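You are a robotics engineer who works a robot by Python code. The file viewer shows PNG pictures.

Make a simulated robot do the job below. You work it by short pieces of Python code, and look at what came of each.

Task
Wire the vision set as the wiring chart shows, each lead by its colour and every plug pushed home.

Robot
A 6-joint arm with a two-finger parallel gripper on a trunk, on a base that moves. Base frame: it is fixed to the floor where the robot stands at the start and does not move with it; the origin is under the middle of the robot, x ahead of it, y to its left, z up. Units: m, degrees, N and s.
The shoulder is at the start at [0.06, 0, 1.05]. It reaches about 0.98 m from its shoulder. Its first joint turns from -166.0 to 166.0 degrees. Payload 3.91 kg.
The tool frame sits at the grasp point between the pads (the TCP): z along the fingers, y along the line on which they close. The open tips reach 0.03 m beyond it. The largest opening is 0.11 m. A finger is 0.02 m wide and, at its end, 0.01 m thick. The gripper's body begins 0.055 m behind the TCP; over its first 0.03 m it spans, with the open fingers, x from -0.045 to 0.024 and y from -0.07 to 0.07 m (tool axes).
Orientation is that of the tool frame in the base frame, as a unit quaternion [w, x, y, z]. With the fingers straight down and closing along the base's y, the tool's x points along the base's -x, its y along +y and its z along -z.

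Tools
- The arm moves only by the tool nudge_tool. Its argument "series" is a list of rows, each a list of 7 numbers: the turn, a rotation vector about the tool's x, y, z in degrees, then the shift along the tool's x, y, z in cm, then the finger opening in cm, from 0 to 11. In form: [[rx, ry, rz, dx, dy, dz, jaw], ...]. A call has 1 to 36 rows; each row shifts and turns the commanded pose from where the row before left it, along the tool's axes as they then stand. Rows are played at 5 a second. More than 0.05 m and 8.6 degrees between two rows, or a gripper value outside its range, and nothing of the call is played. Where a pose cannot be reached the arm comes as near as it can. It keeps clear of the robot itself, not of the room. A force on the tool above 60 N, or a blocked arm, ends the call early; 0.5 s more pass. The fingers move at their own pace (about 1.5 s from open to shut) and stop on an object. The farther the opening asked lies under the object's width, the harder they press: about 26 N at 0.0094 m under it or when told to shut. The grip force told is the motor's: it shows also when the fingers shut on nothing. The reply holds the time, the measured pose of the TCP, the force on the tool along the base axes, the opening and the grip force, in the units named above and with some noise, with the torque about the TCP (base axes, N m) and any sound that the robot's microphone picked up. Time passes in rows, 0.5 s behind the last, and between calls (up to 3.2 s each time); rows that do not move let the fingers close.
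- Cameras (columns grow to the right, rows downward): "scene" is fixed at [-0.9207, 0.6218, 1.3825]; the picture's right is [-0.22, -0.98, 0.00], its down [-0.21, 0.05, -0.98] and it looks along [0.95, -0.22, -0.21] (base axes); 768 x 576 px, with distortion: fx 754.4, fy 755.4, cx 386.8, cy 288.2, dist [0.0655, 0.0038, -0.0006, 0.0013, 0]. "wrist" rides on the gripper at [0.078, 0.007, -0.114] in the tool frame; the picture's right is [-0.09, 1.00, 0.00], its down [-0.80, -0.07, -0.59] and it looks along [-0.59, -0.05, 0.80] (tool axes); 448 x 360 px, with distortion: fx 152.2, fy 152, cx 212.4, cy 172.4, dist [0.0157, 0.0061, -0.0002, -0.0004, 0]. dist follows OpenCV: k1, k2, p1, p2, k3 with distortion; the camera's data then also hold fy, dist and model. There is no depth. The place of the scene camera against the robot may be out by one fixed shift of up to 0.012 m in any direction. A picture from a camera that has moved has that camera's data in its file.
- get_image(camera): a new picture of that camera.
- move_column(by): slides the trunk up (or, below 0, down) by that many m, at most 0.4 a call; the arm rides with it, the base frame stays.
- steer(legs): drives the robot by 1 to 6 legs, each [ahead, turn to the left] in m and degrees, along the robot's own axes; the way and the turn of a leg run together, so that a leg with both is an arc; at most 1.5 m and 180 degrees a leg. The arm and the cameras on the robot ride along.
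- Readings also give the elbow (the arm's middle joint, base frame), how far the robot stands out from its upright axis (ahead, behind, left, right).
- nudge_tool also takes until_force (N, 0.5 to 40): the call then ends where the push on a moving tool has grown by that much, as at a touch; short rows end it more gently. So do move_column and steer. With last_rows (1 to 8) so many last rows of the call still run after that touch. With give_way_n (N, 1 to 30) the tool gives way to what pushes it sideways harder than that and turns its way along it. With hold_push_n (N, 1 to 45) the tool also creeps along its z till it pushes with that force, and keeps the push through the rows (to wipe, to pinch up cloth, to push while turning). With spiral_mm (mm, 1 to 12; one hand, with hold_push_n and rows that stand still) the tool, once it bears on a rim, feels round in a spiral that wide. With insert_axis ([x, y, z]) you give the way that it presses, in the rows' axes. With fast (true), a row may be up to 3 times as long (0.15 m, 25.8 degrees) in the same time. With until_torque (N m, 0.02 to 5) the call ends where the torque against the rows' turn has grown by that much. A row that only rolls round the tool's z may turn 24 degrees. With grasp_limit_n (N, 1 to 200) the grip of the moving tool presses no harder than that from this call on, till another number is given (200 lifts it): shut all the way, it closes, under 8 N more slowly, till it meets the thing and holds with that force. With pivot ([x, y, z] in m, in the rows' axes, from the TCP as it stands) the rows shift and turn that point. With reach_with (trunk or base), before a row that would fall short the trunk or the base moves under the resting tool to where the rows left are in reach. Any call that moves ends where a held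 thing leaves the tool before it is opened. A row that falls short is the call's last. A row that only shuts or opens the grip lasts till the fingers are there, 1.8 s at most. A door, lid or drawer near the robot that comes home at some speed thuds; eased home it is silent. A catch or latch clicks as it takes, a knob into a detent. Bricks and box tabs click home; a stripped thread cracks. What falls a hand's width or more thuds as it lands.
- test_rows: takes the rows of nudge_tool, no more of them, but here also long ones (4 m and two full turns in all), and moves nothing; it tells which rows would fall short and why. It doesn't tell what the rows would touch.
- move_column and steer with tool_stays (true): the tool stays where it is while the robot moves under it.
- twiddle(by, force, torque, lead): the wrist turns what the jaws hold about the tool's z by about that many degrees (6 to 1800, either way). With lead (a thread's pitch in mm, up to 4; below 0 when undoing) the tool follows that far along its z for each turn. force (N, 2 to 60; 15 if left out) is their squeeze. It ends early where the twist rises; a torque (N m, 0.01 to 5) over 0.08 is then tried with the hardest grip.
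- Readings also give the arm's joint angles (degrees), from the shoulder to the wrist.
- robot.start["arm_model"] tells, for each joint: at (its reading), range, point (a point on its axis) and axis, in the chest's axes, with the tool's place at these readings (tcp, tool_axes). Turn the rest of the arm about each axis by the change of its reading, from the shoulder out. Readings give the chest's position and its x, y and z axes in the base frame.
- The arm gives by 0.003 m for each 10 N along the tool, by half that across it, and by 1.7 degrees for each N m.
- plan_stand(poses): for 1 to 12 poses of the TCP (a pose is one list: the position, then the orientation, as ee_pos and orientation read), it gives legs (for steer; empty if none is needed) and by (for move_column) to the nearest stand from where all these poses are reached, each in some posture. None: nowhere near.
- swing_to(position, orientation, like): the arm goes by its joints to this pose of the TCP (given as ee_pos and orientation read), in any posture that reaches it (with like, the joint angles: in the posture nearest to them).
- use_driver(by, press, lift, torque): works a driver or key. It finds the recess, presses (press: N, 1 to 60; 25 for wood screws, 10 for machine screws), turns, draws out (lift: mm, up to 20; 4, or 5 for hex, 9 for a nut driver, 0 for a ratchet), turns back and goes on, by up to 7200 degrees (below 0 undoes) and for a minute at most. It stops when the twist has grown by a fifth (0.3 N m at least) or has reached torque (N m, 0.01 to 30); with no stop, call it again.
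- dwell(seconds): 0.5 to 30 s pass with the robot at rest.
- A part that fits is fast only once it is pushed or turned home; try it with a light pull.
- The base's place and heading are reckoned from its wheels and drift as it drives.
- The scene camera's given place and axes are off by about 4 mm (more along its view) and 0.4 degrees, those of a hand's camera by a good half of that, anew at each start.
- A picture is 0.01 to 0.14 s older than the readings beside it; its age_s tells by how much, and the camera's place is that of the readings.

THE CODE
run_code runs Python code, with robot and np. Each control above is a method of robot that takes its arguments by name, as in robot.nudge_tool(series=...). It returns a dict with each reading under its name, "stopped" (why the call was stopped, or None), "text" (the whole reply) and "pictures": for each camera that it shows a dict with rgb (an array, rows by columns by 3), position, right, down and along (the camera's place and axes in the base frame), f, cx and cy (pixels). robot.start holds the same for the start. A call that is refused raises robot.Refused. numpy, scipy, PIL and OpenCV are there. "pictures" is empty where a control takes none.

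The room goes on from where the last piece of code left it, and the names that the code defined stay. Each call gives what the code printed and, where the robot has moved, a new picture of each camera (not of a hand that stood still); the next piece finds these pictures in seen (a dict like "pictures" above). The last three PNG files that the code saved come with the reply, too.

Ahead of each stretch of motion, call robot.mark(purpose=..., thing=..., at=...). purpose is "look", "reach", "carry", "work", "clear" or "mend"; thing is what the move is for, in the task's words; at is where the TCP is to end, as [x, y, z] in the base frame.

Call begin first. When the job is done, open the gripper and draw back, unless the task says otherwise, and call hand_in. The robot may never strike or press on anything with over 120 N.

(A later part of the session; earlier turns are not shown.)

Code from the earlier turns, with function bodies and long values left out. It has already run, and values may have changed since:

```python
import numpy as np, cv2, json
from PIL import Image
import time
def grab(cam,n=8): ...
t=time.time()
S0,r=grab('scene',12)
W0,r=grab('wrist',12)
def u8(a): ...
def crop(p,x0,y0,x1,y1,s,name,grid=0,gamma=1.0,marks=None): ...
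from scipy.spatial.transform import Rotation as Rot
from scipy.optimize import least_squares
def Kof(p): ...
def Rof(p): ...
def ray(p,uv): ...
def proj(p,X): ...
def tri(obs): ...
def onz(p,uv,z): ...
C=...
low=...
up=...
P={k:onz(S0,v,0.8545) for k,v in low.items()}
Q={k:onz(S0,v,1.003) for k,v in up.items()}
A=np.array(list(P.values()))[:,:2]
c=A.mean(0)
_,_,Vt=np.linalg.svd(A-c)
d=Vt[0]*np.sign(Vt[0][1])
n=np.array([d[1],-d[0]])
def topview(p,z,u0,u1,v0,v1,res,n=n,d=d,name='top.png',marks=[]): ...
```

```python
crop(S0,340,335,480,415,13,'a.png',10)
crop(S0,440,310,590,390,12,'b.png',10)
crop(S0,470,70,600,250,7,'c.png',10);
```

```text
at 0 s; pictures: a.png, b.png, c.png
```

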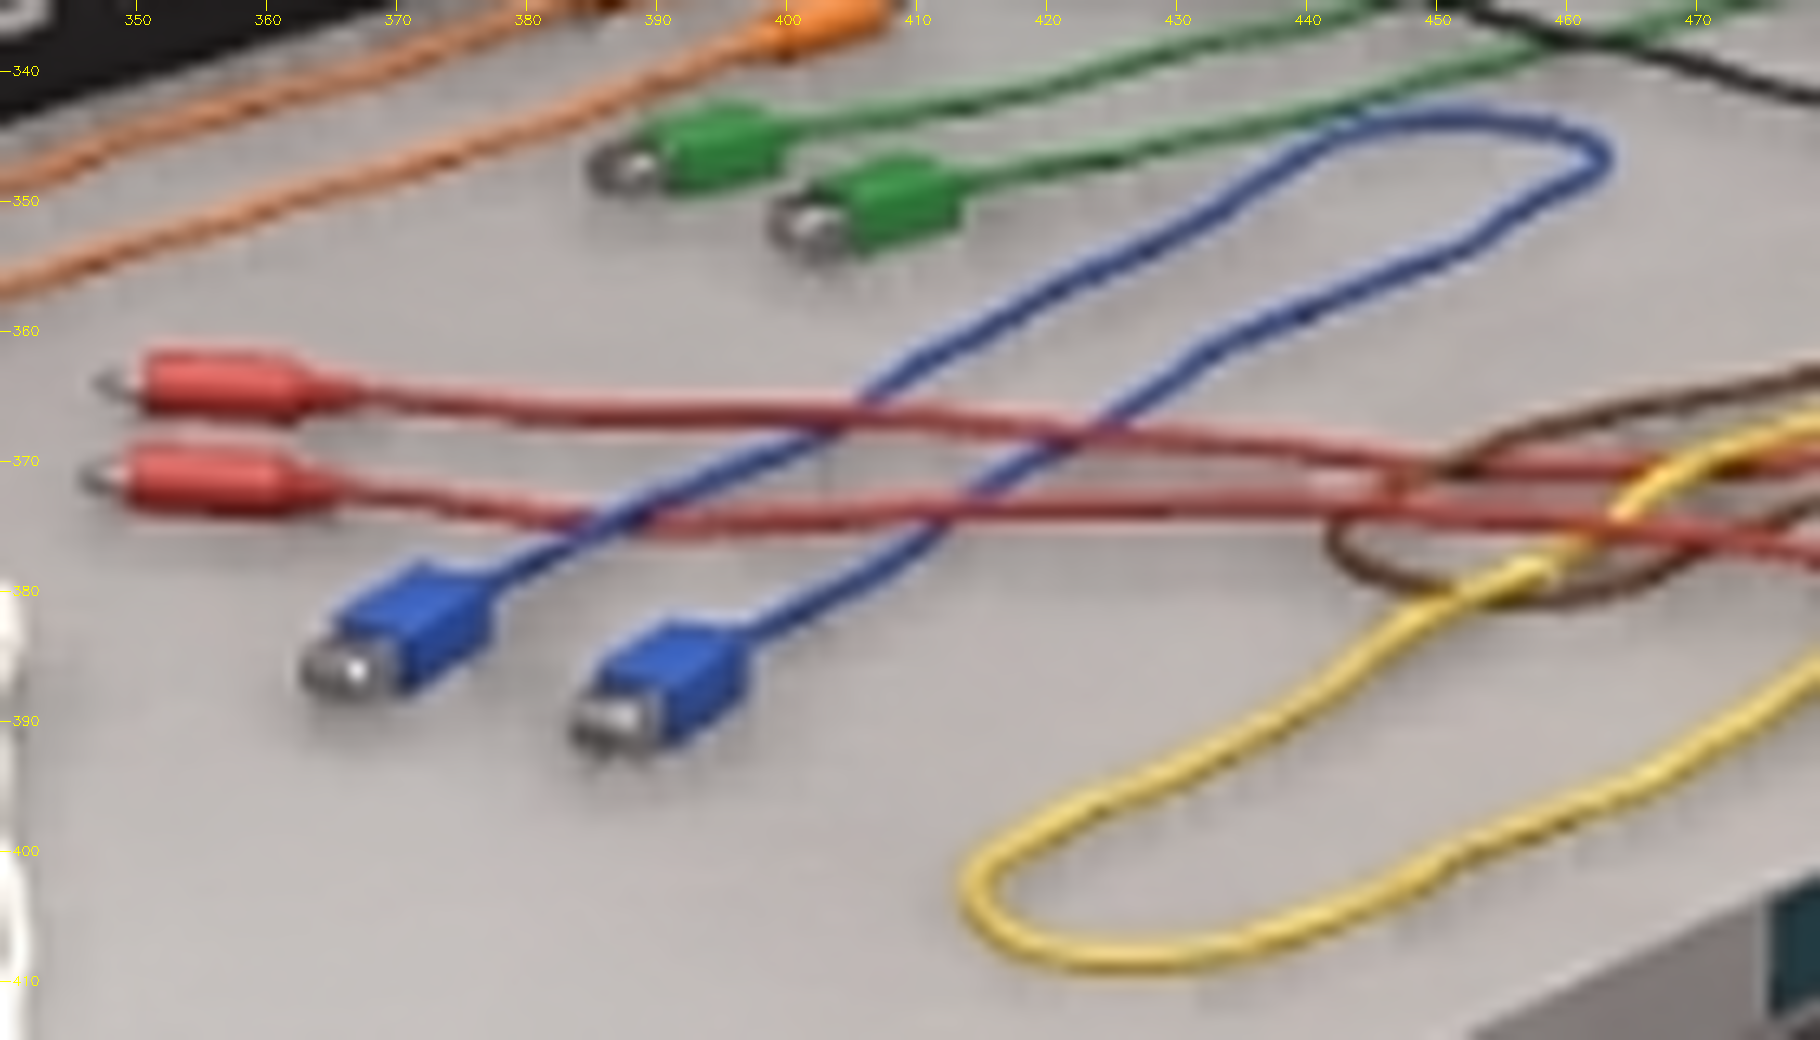

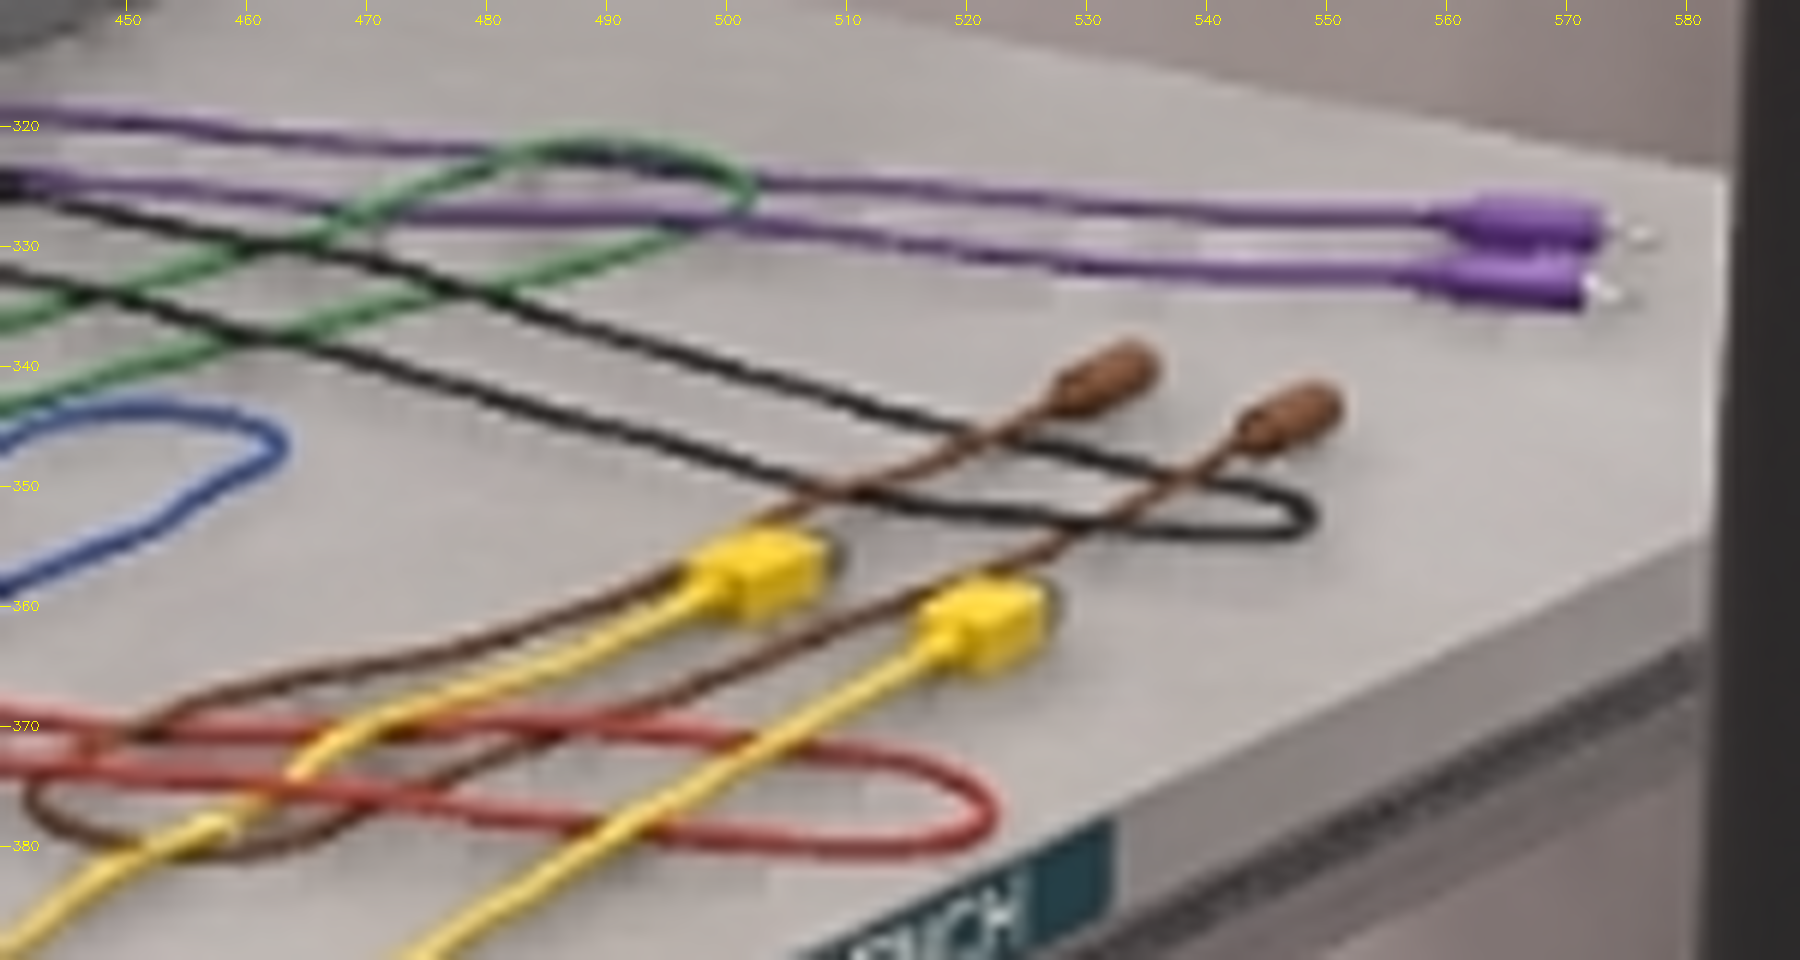

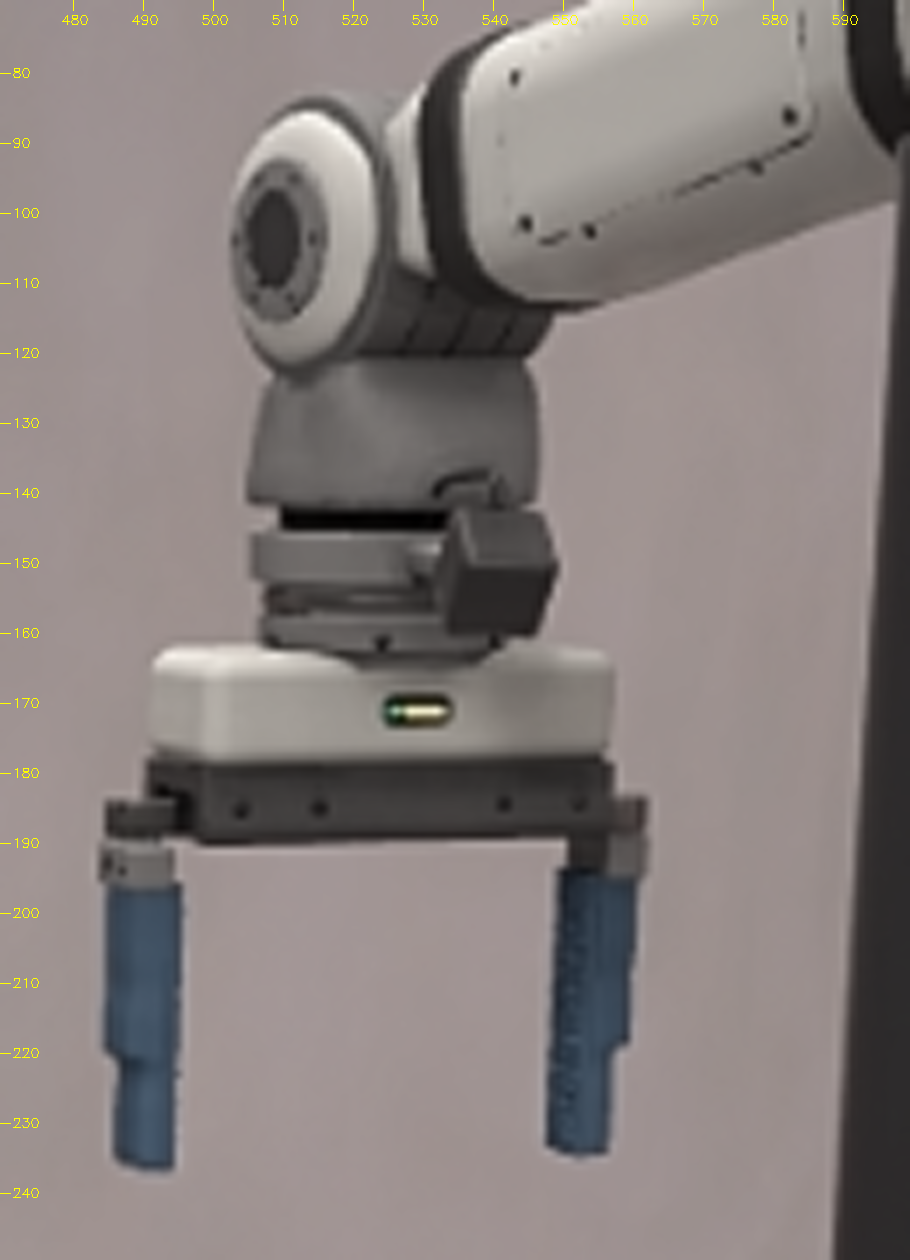

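```python
AM=robot.start['arm_model']
JI=[0,1,3,4,5,6]
AT=np.array(AM['at'])[JI]; PT=np.array(AM['point'])[JI]; AX=np.array(AM['axis'])[JI]; AX/=np.linalg.norm(AX,axis=1)[:,None]; RG=np.array(AM['range'])[JI]
def fk(q,full=False):
    R=np.eye(3);t=np.zeros(3);pts=[];axs=[]
    for i in range(6):
        pts.append(R@PT[i]+t);axs.append(R@AX[i])
        Ri=cv2.Rodrigues(AX[i]*np.radians(q[i]-AT[i]))[0]
        t=t+R@(PT[i]-Ri@PT[i]);R=R@Ri
    p=R@np.array(AM['tcp'])+t; Rt=R@np.array(AM['tool_axes']).T
    return (p,Rt,np.array(pts),np.array(axs)) if full else (p,Rt)
def ik(p,R,q0,it=60):
    q=np.array(q0,float)
    for _ in range(it):
        pp,RR,pts,axs=fk(q,True)
        e=np.r_[p-pp,0.3*Rot.from_matrix(R@RR.T).as_rotvec()]
        if np.linalg.norm(e)<2e-5: break
        J=np.r_[np.cross(axs,pp-pts).T,0.3*axs.T]
        dq=J.T@np.linalg.solve(J@J.T+1e-4*np.eye(6),e)
        m=np.abs(dq).max()
        if m>0.3: dq*=0.3/m
        q=np.clip(q+np.degrees(dq),RG[:,0],RG[:,1])
    return q,np.linalg.norm(e)
def Rtool(head,tilt,roll=0):
    # head: heading of the plug (deg), tilt of the fingers from vertical toward it; camera behind
    R0=np.array([[-1,0,0],[0,1,0],[0,0,-1.]])
    return Rot.from_euler('z',head,degrees=True).as_matrix()@Rot.from_euler('x',roll,degrees=True).as_matrix()@Rot.from_euler('y',-tilt,degrees=True).as_matrix()@R0
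print(Rtool(0,35))
for z in (0.8,0.85,0.9):
    print(z,[onz(S0,uv,z) for uv in [(494,445),(505,432),(580,426),(597,500),(570,530)]])
poses={'DC':(0.92,0.135,0.878,0),'CAMA':(0.92,-0.277,0.878,0),'TURN':(0.92,-0.68,0.878,0),'RING':(0.92,0.13,1.03,0),'MON':(0.92,-0.66,1.03,0),'LCAM':(0.92,-0.31,1.03,0),'CAMApre':(0.84,-0.277,0.9,0),
'yel':(0.515,-0.44,0.853,-90),'brown':(0.54,-0.6,0.853,-90),'blue':(0.63,-0.13,0.853,105),'purple':(0.57,-0.74,0.853,-150),'pink':(0.85,0.17,0.853,90),'white':(0.74,-0.05,0.853,-45),'red':(0.75,-0.14,0.853,30),'green':(0.78,-0.35,0.853,80),'orange':(0.865,-0.42,0.853,-90)}
for (ru,rv,cz) in [(0.16,-0.27,0.9),(0.2,-0.27,0.9),(0.2,-0.27,0.85),(0.2,-0.27,0.95)]:
    print(ru,rv,cz)
    for k,(u,v,z,h) in poses.items():
        p=np.array([u-ru,v-rv,z-cz]);b=np.degrees(np.arctan2(p[1],p[0]))
        q,e=ik(p,Rtool(h,35),[-b,20,100,0,50,-(h-b)],200)
        print('  ',k,q.round(0),round(e,4))
```

```text
[[-0.8192  0.      0.5736]
 [ 0.      1.      0.    ]
 [-0.5736  0.     -0.8192]]
0.8 [array([0.3088, 0.1408, 0.8   ]), array([0.3608, 0.0988, 0.8   ]), array([ 0.3579, -0.0555,  0.8   ]), array([0.0802, 0.0563, 0.8   ]), array([0.0066, 0.1383, 0.8   ])]
0.85 [array([0.2033, 0.1821, 0.85  ]), array([0.2508, 0.1437, 0.85  ]), array([0.2482, 0.0027, 0.85  ]), array([-0.0057,  0.1049,  0.85  ]), array([-0.073 ,  0.1798,  0.85  ])]
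0.9 [array([0.0977, 0.2233, 0.9   ]), array([0.1408, 0.1886, 0.9   ]), array([0.1384, 0.0608, 0.9   ]), array([-0.0916,  0.1534,  0.9   ]), array([-0.1526,  0.2213,  0.9   ])]
0.16 -0.27 0.9
   DC [-35.  53.  52. -26.  48.  48.] 0.0
   CAMA [ 1. 33. 89.  1. 22. -2.] 0.0
   TURN [ 35.  54.  51.  26.  48. -48.] 0.0
   RING [-34.  54.  27. -20.  70.  36.] 0.0
   MON [ 34.  52.  32.  20.  68. -37.] 0.0
   LCAM [ 4. 27. 75.  3. 43. -6.] 0.0
   CAMApre [  1.  22. 105.   1.  18.  -2.] 0.0
   yel [ 10.   2. 142. -55.  44. 123.] 0.0
   brown [ 34.  12. 129. -60.  33. 107.] 0.0
   blue [  -3.   19.  119.   41.   58. -129.] 0.0
   purple [ 42.  39.  84. -35.  73. 123.] 0.0
   pink [-27.  54.  55.  36.  59. -79.] 0.0
   white [-35.  29. 102. -45.  52. 109.] 0.0
   red [ -9.  18. 120.  53.  15. -69.] 0.0
   green [  20.   34.   93.   38.   66. -120.] 0.0
   orange [  3.  43.  75. -39.  65. 105.] 0.0
0.2 -0.27 0.9
   DC [-37.  47.  64. -30.  43.  54.] 0.0
   CAMA [ 1. 28. 98.  1. 19. -2.] 0.0
   TURN [ 37.  48.  63.  30.  44. -54.] 0.0
   RING [-36.  44.  47. -23.  62.  42.] 0.0
   MON [ 36.  42.  49.  23.  61. -42.] 0.0
   LCAM [ 4. 21. 85.  4. 40. -6.] 0.0
   CAMApre [  1.  17. 112.   2.  16.  -2.] 0.0
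   yel [ 12.  -3. 147. -56.  43. 124.] 0.0095
   brown [ 37.   8. 134. -64.  31. 107.] 0.0
   blue [  -4.   14.  126.   42.   56. -131.] 0.0
   purple [ 45.  35.  91. -36.  69. 123.] 0.0
   pink [-29.  48.  67.  39.  54. -82.] 0.0
   white [-37.  25. 108. -46.  52. 113.] 0.0
   red [-10.  13. 127.  60.  13. -76.] 0.0
   green [  21.   29.  101.   39.   64. -123.] 0.0
   orange [  3.  38.  85. -41.  62. 108.] 0.0
0.2 -0.27 0.85
   DC [-37.  45.  60. -27.  49.  50.] 0.0
   CAMA [ 1. 25. 95.  1. 25. -1.] 0.0
   TURN [ 37.  46.  59.  27.  49. -50.] 0.0
   RING [-36.  46.  34. -21.  71.  38.] 0.0
   MON [ 36.  44.  38.  21.  70. -38.] 0.0
   LCAM [ 4. 20. 78.  3. 47. -6.] 0.0
   CAMApre [  1.  13. 109.   1.  23.  -2.] 0.0
   yel [ 12. -10. 144. -48.  49. 112.] 0.0
   brown [ 37.   3. 131. -52.  35.  93.] 0.0
   blue [  -4.    9.  123.   39.   62. -124.] 0.0
   purple [ 45.  32.  88. -35.  74. 119.] 0.0
   pink [-29.  45.  64.  36.  58. -77.] 0.0
   white [-37.  21. 105. -43.  57. 108.] 0.0
   red [-10.   8. 124.  38.  18. -53.] 0.0
   green [  21.   26.   98.   37.   69. -119.] 0.0
   orange [  3.  35.  82. -39.  66. 104.] 0.0
0.2 -0.27 0.95
   DC [-37.  50.  67. -33.  39.  59.] 0.0
   CAMA [  1.  32. 101.   2.  12.  -2.] 0.0
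   TURN [ 37.  50.  66.  33.  39. -59.] 0.0
   RING [-36.  43.  55. -25.  55.  46.] 0.0
   MON [ 36.  42.  57.  25.  54. -46.] 0.0
   LCAM [ 4. 22. 90.  4. 33. -7.] 0.0
   CAMApre [  1.  21. 115.   3.   9.  -4.] 0.0
   yel [ 12.   5. 147. -68.  37. 139.] 0.0393
   brown [ 37.  15. 136. -79.  28. 124.] 0.0
   blue [  -4.   20.  128.   47.   51. -137.] 0.0
   purple [ 45.  39.  93. -38.  64. 127.] 0.0
   pink [-29.  51.  69.  41.  50. -86.] 0.0
   white [-37.  30. 110. -50.  48. 120.] 0.0
   red [ -10.   19.  129.   98.   11. -114.] 0.0
   green [  21.   34.  103.   41.   59. -128.] 0.0
   orange [  3.  42.  87. -43.  57. 113.] 0.0
at 0 s; pictures: none, as the robot has not moved
```

```python
H0=np.degrees(np.arctan2(n[1],n[0]))
goal=0.175*n+(-0.27)*d
def arcs(L):
    x=np.zeros(2);h=0
    for l,a in L:
        a=np.radians(a); ch=l*np.sinc(a/2/np.pi); x=x+ch*np.array([np.cos(h+a/2),np.sin(h+a/2)]);h+=a
    return x,np.degrees(h)
f=lambda x:np.r_[arcs([(x[0],x[1]),(x[2],H0-x[1])])[0]-goal,0.01*(x[0]-x[2])]
s=least_squares(f,[0.15,-60,0.2]).x; legs=[[float(s[0]),float(s[1])],[float(s[2]),float(H0-s[1])]]
print(goal,legs,arcs(legs))
robot.mark(purpose='reach',thing='wiring bench, white lead',at=[float(goal[0]+0.27),float(goal[1]+0.285),1.2])
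r=robot.steer(legs=legs); print(r['text'])
```

```text
[ 0.2998 -0.1169] [[0.17670066829482284, -59.81378716933759], [0.17670066829482284, 95.56783417275173]] (array([ 0.2998, -0.1169]), np.float64(35.75404700341415))
time_s: 7.6
ee_pos: [0.5667, 0.1722, 1.2036]
orientation: [0.0, -0.308, 0.952, 0.001]
wrist_force: [-0.4, 0.8, -0.8]
ft_torque: [0.01, 0.0, -0.04]
opening: 0.11
gripper_force: 0.2
joint angles: [-12.7, -10.7, 0.0, 112.8, 0.1, 77.8, 12.7]
elbow: [0.3209, -0.1036, 1.4499]
trunk travel left (down, up): [-0.475, 0.135]
robot x, y, heading: [0.2967, -0.1139, 35.6]
stands out: [0.431, 0.26, 0.263, 0.263]
chest position: [0.2986, -0.1128, 1.0497]
chest axes: [[0.8105, 0.5858, 0.0001], [-0.5858, 0.8105, -0.0002], [-0.0001, 0.0001, 1.0]]
at 8 s; pictures: scene, wrist
```

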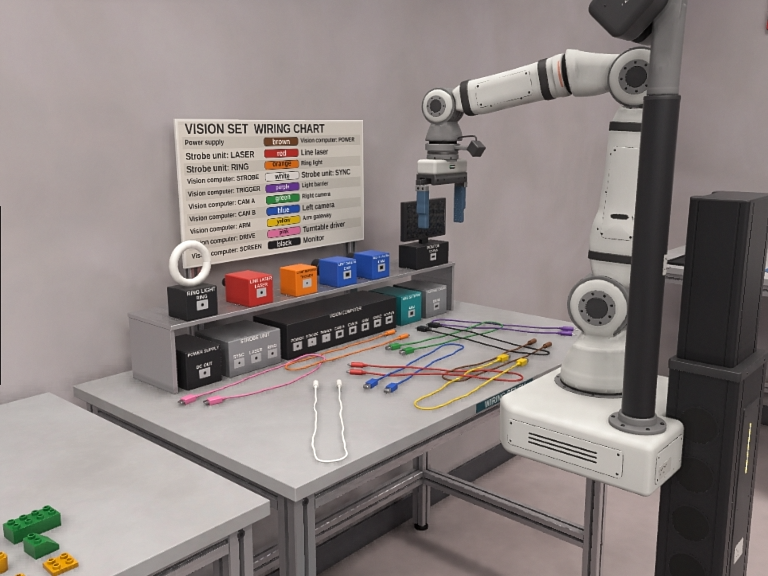

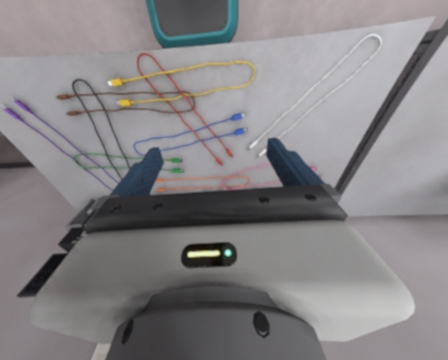

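```python
LAST=r
W1,_=grab('wrist',6); S1,_=grab('scene',3)
print({k:v for k,v in W1.items() if k!='rgb'})
crop(W1,0,10,280,210,6,'a.png',20)
topview(W1,0.826,0.38,1.0,-0.95,0.4,0.0008,name='b.png')
# platform corners from two scene pictures
crop(S1,400,120,510,240,8,'c.png',10)
for z in (0.85,0.87,0.89):
    print(z,[(np.round(onz(S1,uv,z)[:2]@n,3),np.round(onz(S1,uv,z)[:2]@d,3)) for uv in [(502,394),(556,372),(640,441)]])
```

```text
{'position': array([0.4997, 0.1323, 1.3189]), 'right': array([-0.512 ,  0.859 ,  0.0012]), 'down': array([0.6908, 0.411 , 0.5949]), 'along': array([ 0.5104,  0.3055, -0.8038]), 'f': 152.2, 'cx': 212.4, 'cy': 172.4, 'fy': 152.0, 'dist': array([ 0.0157,  0.0061, -0.0002, -0.0004,  0.    ]), 'model': 'radial', 'age_s': 0.049}
0.85 [(np.float64(0.396), np.float64(-0.188)), (np.float64(0.384), np.float64(-0.382)), (np.float64(0.097), np.float64(-0.152))]
0.87 [(np.float64(0.367), np.float64(-0.141)), (np.float64(0.355), np.float64(-0.329)), (np.float64(0.079), np.float64(-0.107))]
0.89 [(np.float64(0.337), np.float64(-0.095)), (np.float64(0.326), np.float64(-0.275)), (np.float64(0.061), np.float64(-0.062))]
at 8 s; pictures: a.png, b.png, c.png
```

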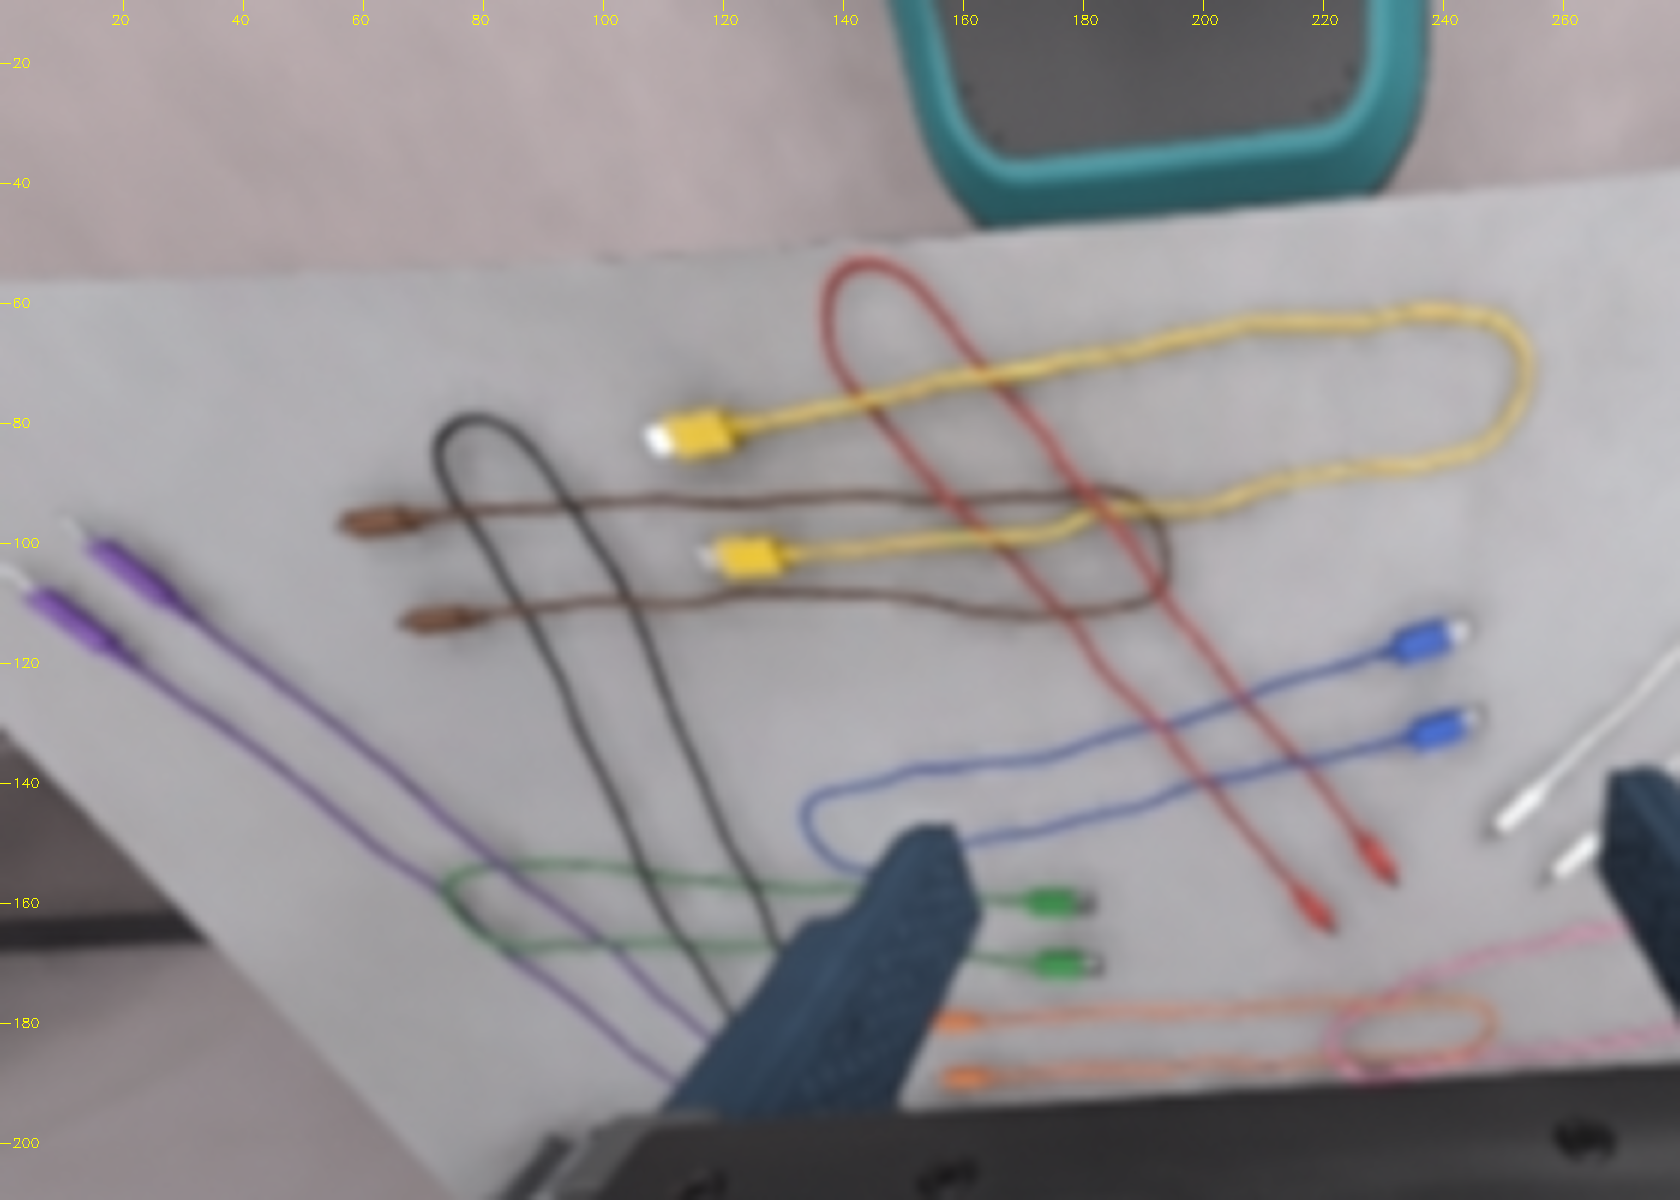

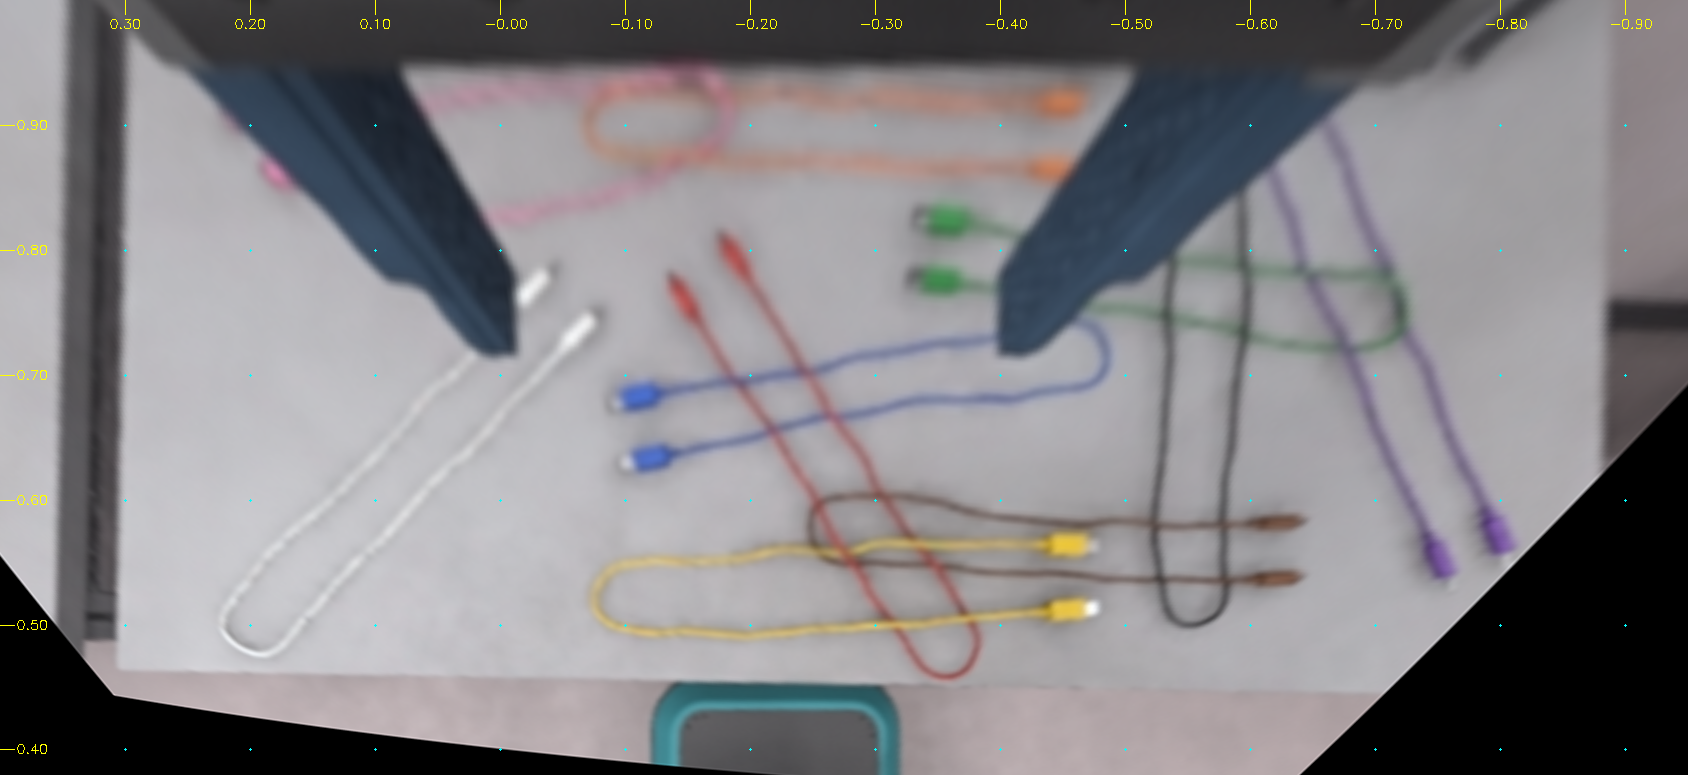

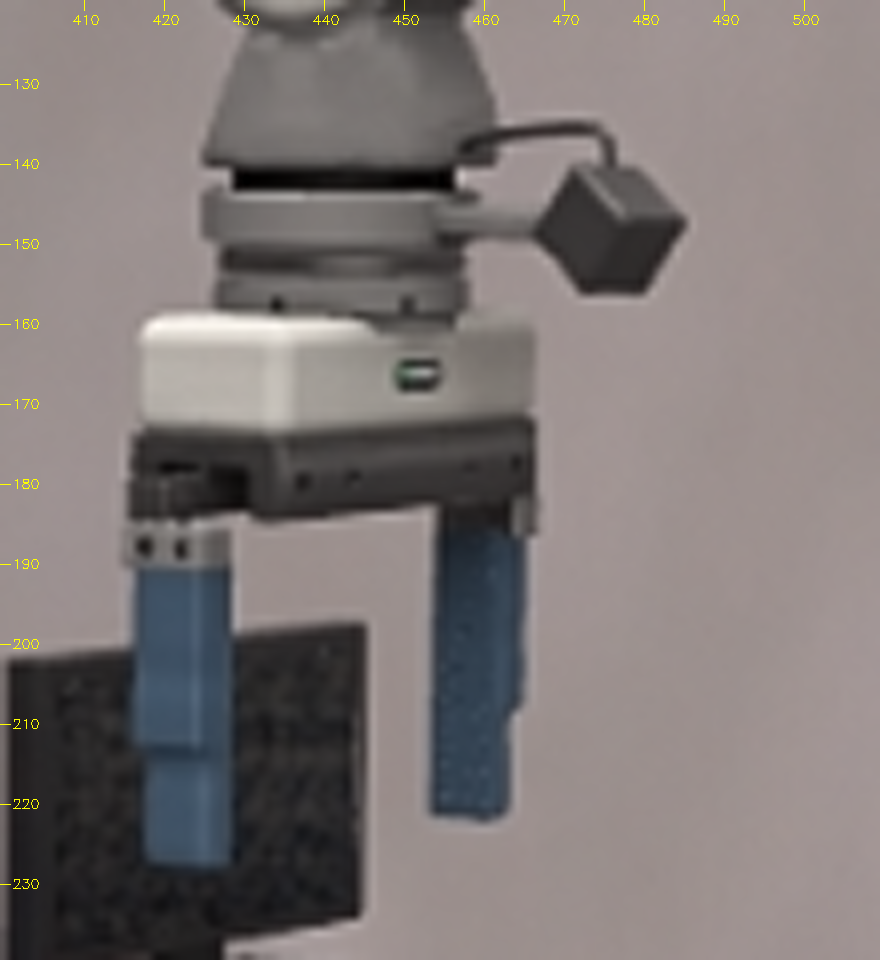

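```python
for i in range(4):
    q=robot.get_image(camera='wrist'); p=q['pictures']['wrist']; print(q.keys(),repr(p['position']),p['along'],p['right'])
print(LAST['ee_pos'],LAST['orientation'],LAST['joint angles'])
try:
    q=robot.test_rows(series=[[0,0,0,0,0,0,11]]); print(q)
except Exception as e: print(e)
print([m for m in dir(robot) if not m.startswith('_')])
```

```text
dict_keys(['stopped', 'text', 'taken', 'pictures']) array([0.4997, 0.1323, 1.3189]) [ 0.5104  0.3055 -0.8038] [-0.512   0.859   0.0012]
dict_keys(['stopped', 'text', 'taken', 'pictures']) array([0.4997, 0.1323, 1.3189]) [ 0.5104  0.3055 -0.8038] [-0.512   0.859   0.0012]
dict_keys(['stopped', 'text', 'taken', 'pictures']) array([0.4997, 0.1323, 1.3189]) [ 0.5104  0.3055 -0.8038] [-0.512   0.859   0.0012]
dict_keys(['stopped', 'text', 'taken', 'pictures']) array([0.4997, 0.1323, 1.3189]) [ 0.5104  0.3055 -0.8038] [-0.512   0.859   0.0012]
[0.5667, 0.1722, 1.2036] [0.0, -0.308, 0.952, 0.001] [-12.7, -10.7, 0.0, 112.8, 0.1, 77.8, 12.7]
{'stopped': None, 'text': 'every row is in reach', 'every row is in reach': '', 'pictures': {}}
['Refused', 'start']
at 8 s; pictures: scene, wrist
```

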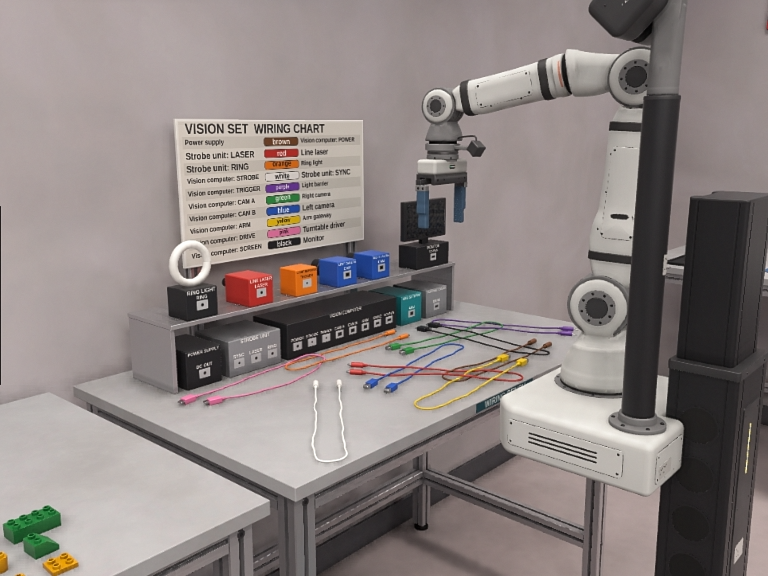

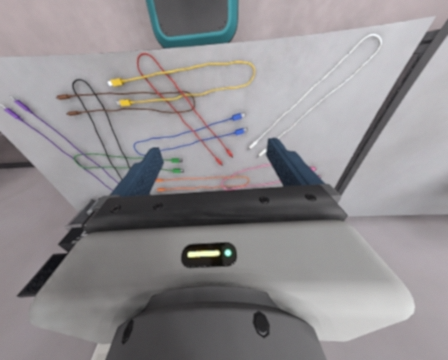

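```python
RB=Rot.from_euler('z',H0,degrees=True).as_matrix()   # bench -> base
def q2R(q): return Rot.from_quat([q[1],q[2],q[3],q[0]]).as_matrix()
def R2q(R): x=Rot.from_matrix(R).as_quat(); return [float(x[3]),float(x[0]),float(x[1]),float(x[2])]
R00=np.array([[-1,0,0],[0,1,0],[0,0,-1.]])
def R2par(R):
    a=Rot.from_matrix(R@R00.T).as_euler('ZXY',degrees=True); return np.array([a[0],-a[2],a[1]])
# nominal camera in the tool frame
RCT=Rof(W0)@R00            # rows: camera axes in tool axes
PCT=np.array([0.078,0.0072,-0.1143])
def toB(p):
    q=dict(p)
    for k in ('position','right','down','along'): q[k]=RB.T@np.array(p[k],float)
    return q
def toolpose(pB):
    R=Rof(pB).T@RCT; return pB['position']-R@PCT,R
LOG=[];VIEWS={}
def state(r=None):
    p=r['pictures']['wrist'] if (r is not None and 'wrist' in r.get('pictures',{})) else robot.get_image(camera='wrist')['pictures']['wrist']
    t,R=toolpose(toB(p))
    if r is not None: LOG.append((t,R,RB.T@np.array(r['ee_pos']),RB.T@q2R(r['orientation']),r['joint angles'],r['chest position']))
    return np.r_[t,R2par(R)]
def report(r):
    global LAST,MEAS
    LAST=r; MEAS=state(r)
    extra=[l for l in r['text'].split('\n') if l.split(':')[0] not in ('time_s','ee_pos','orientation','wrist_force','ft_torque','opening','gripper_force','joint angles','elbow','trunk travel left (down, up)','robot x, y, heading','stands out','chest position','chest axes')]
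    print('t',r['time_s'],'meas',MEAS,'\n   m-c',(MEAS-CMD)*[1000,1000,1000,1,1,1],'F',(RB.T@np.array(r['wrist_force'])).round(1),'T',(RB.T@np.array(r['ft_torque'])).round(2),'open',r['opening'],'grip',r['gripper_force'],'q',r['joint angles'],'cz',r['chest position'][2],'stop',r['stopped'],extra)
def path(way,start,jaw0,smooth=0.4):
    # way: (pose6, jaw cm or None, m/s); returns poses and jaws each 0.2 s
    ts=[0];X=[np.r_[start,jaw0]]
    for w in way:
        x=np.r_[w[0],X[-1][6] if w[1] is None else w[1]]; v=w[2] if len(w)>2 else 0.2
        ang=np.linalg.norm(x[3:6]-X[-1][3:6])
        T=max(np.linalg.norm(x[:3]-X[-1][:3])/v,ang/38.,0.05); ts.append(ts[-1]+T);X.append(x)
    X=np.array(X); N=int(np.ceil((ts[-1]+smooth)/0.2)); ts=np.array(ts)*(N*0.2-smooth)/ts[-1]
    out=[]
    for i in range(1,N+1):
        tt=i*0.2-np.linspace(0,smooth,21)
        out.append([np.interp(tt,ts,X[:,k]).mean() for k in range(7)])
    return np.array(out)
def torows(P,start):
    rows=[];p=np.array(start[:3]);R=Rtool(*start[3:6])
    for x in P:
        R2=Rtool(*x[3:6]); rows.append([float(a) for a in np.r_[np.degrees(Rot.from_matrix(R.T@R2).as_rotvec()),100*R.T@(x[:3]-p),np.clip(x[6],0,11)]]); p=x[:3];R=R2
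    return rows
def mark(purpose,thing,p): robot.mark(purpose=purpose,thing=thing,at=[float(a) for a in RB@np.array(p[:3])])
def move(way,smooth=0.4,hold=0,test=True,**kw):
    global CMD,JAW
    P=path(way,CMD,JAW,smooth)
    if hold: P=np.r_[P,np.repeat(P[-1:],hold,0)]
    rows=torows(P,CMD)
    for i in range(0,len(rows),36):
        if test:
            t=robot.test_rows(series=rows[i:i+36])
            if 'every row is in reach' not in t['text']: raise Exception(t['text'])
        r=robot.nudge_tool(series=rows[i:i+36],**kw); e=P[min(i+35,len(P)-1)]
        CMD=e[:6].copy();JAW=e[6]; report(r)
        if r['stopped']: CMD=MEAS.copy(); break
    return r
def look(name,n=4):
    p,_=grab('wrist',n); VIEWS[name]=toB(p); return VIEWS[name]
def scene(n=2):
    p,_=grab('scene',n); return toB(p)
VIEWS['W1']=toB(W1); SB0=toB(S0)
CMD=state(); JAW=11.; print(CMD)
mark('reach','orange plug',[CMD[0],CMD[1],CMD[2]-0.18])
r=robot.move_column(by=-0.18); CMD[2]-=0.18; report(r)
CMD=MEAS.copy()
mark('reach','orange plug',[0.78,-0.30,0.97])
r=move([([0.78,-0.30,0.97,-20,35,0],4.0,0.2)])
V=look('a1'); crop(V,0,0,448,260,4,'a.png',20);
```

```text
[ 0.5608 -0.1916  1.2046  0.0778 -0.0184  0.057 ]
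t 10.3 meas [ 0.5615 -0.1922  1.0264  0.0103  0.0369  0.0578] 
   m-c [ 0.6928 -0.639   1.8752 -0.0675  0.0553  0.0007] F [ 0.4 -0.1  0.1] T [ 0.02 -0.01  0.  ] open 0.11 grip 0.0 q [-12.7, -10.6, 0.0, 112.9, 0.1, 77.6, 12.7] cz 0.8716 stop None []
t 12.7 meas [  0.7807  -0.3003   0.9693 -20.0634  34.7221   0.1738] 
   m-c [ 0.6761 -0.2913 -0.739  -0.0634 -0.2779  0.1738] F [-0.9  0.9 -0.5] T [-0.01 -0.    0.01] open 0.0454 grip 0.0 q [-0.7, 6.7, 0.0, 109.4, -21.9, 32.6, 36.1] cz 0.8715 stop None ["joints allow a turn about the tool's z of: [130.0, -210.0]"]
at 13 s; pictures: scene, wrist, a.png
```

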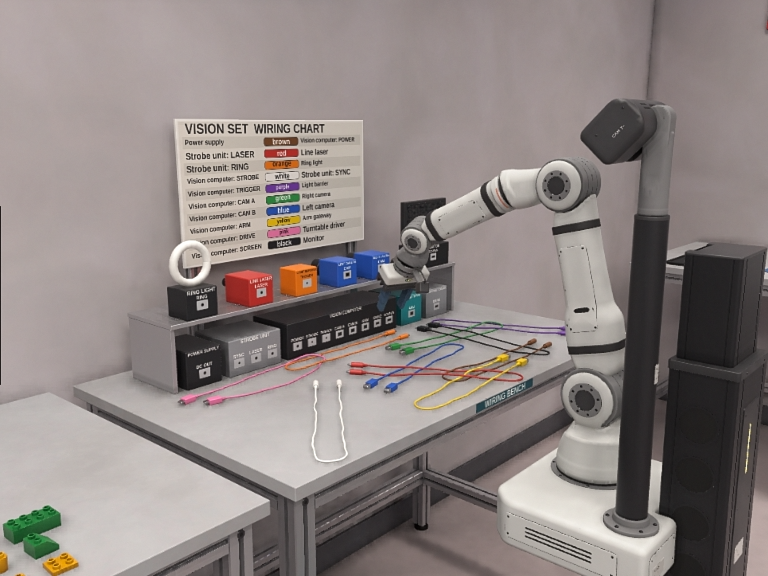

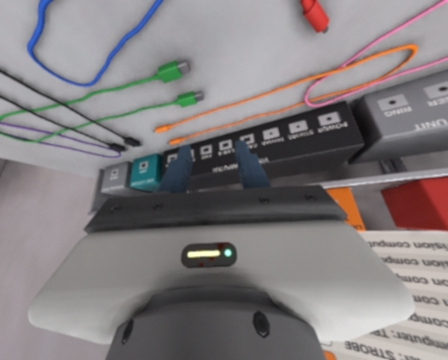

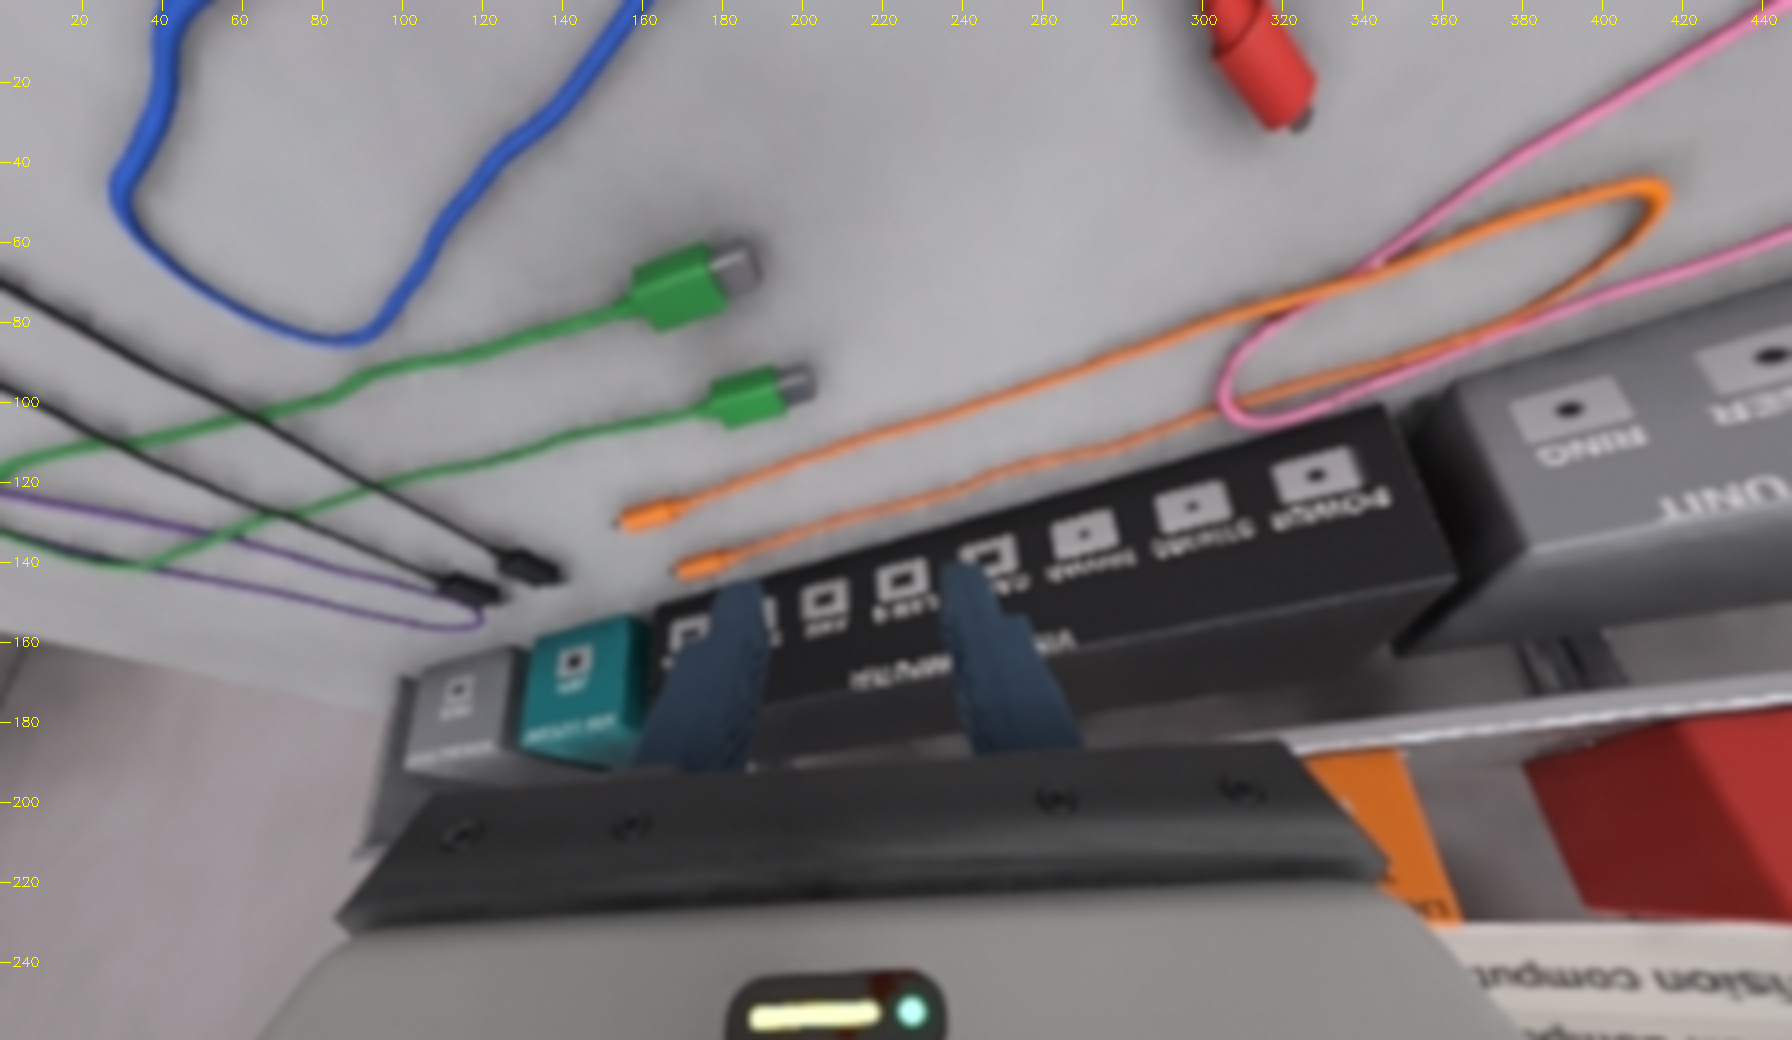

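```python
V=VIEWS['a1']
obs_a1={'S_LASER':(442,88),'S_RING':(391.3,101.3),'POWER':(328.4,117.8),'STROBE':(297.5,125.7),'TRIGGER':(270.2,132.6),'CAMB':(225,144.2),'ARM':(205.5,149),'GATE':(143,164.6),'TURN':(114.2,171.8)}
SV={k:float(v[:2]@d) for k,v in {**P,**Q}.items()}
# rigid shift of scene-frame points into the present frame
pl={'orangeN':((403.3,335.6),(160,129.2)),'orangeF':((390.2,331.6),(173.7,141)),'greenN':((408,349.9),(169.5,71)),'greenF':((394.5,346),(186,98.5)),'blackL':((421.3,327.5),(132.5,141.5)),'blackR':((432.3,323.8),(118,147))}
for k,uv in obs_a1.items(): print(k,*tri([(SB0,low[k]),(V,uv)]))
def f(x):
    R=Rot.from_euler('z',x[3],degrees=True).as_matrix()
    return np.concatenate([proj(V,R@np.array([0,SV[k]+0.27,0])+np.array([0.948,-0.27,0.8545])+x[:3])-uv for k,uv in obs_a1.items()])
s=least_squares(f,np.zeros(4)); print(s.x,s.fun.round(2))
def frontview(p,u,v0,v1,z0,z1,res,yaw=0,name='f.png'):
    vs=np.arange(v1,v0,-res);zs=np.arange(z1,z0,-res);Vv,Z=np.meshgrid(vs,zs)
    X=np.stack([u-np.tan(np.radians(yaw))*(Vv+0.27),Vv,Z],-1)
    uv=proj(p,X.reshape(-1,3)).reshape(*Z.shape,2).astype(np.float32)
    b=np.ascontiguousarray(u8(cv2.remap(np.asarray(p['rgb'],np.float32),uv[...,0],uv[...,1],cv2.INTER_CUBIC)))
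    for z in np.arange(np.ceil(z0/.01)*.01,z1,.01):
        Y=int((z1-z)/res); cv2.line(b,(0,Y),(10,Y),(255,255,0),1); cv2.putText(b,'%.2f'%z,(12,Y+4),0,0.4,(255,255,0),1)
    for v in np.arange(np.ceil(v0/.02)*.02,v1,.02):
        X=int((v1-v)/res); cv2.line(b,(X,0),(X,10),(255,255,0),1); cv2.putText(b,'%.2f'%v,(X-16,24),0,0.4,(255,255,0),1)
    if name: Image.fromarray(b).save(name)
    return b
frontview(V,0.948+s.x[0],-0.42,0.0,0.81,0.91,0.00025,s.x[3]);
```

```text
S_LASER [ 0.9626 -0.0168  0.8487] [array([0.0099, 0.0237]), array([0.0056, 0.0428])]
S_RING [ 0.9624 -0.0652  0.8484] [array([0.0891, 0.2053]), array([0.0846, 0.3284])]
POWER [ 0.9615 -0.145   0.8484] [array([0.1374, 0.2936]), array([0.1293, 0.4248])]
STROBE [ 0.962  -0.1935  0.8478] [array([0.1901, 0.3833]), array([0.1777, 0.5274])]
TRIGGER [ 0.962  -0.2431  0.8474] [array([0.2613, 0.491 ]), array([0.2438, 0.6475])]
CAMB [ 0.9632 -0.3418  0.8465] [array([0.3755, 0.5883]), array([0.3525, 0.7234])]
ARM [ 0.9645 -0.3924  0.8455] [array([0.556 , 0.7587]), array([0.5269, 0.9071])]
GATE [ 0.9536 -0.5798  0.8498] [array([1.7538, 0.2915]), array([1.9352, 0.4923])]
TURN [ 0.9029 -0.6251  0.8741] [array([ 0.6517, -0.7668]), array([ 0.9654, -0.7726])]
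[ 0.0051 -0.0145 -0.0038 -1.1642] [-0.07 -0.14  0.13  0.04 -0.33  0.08  0.23 -0.02  0.12  0.07  0.01 -0.07 -0.11  0.07  0.19  0.01 -0.16  0.02]
at 13 s; pictures: f.png
```

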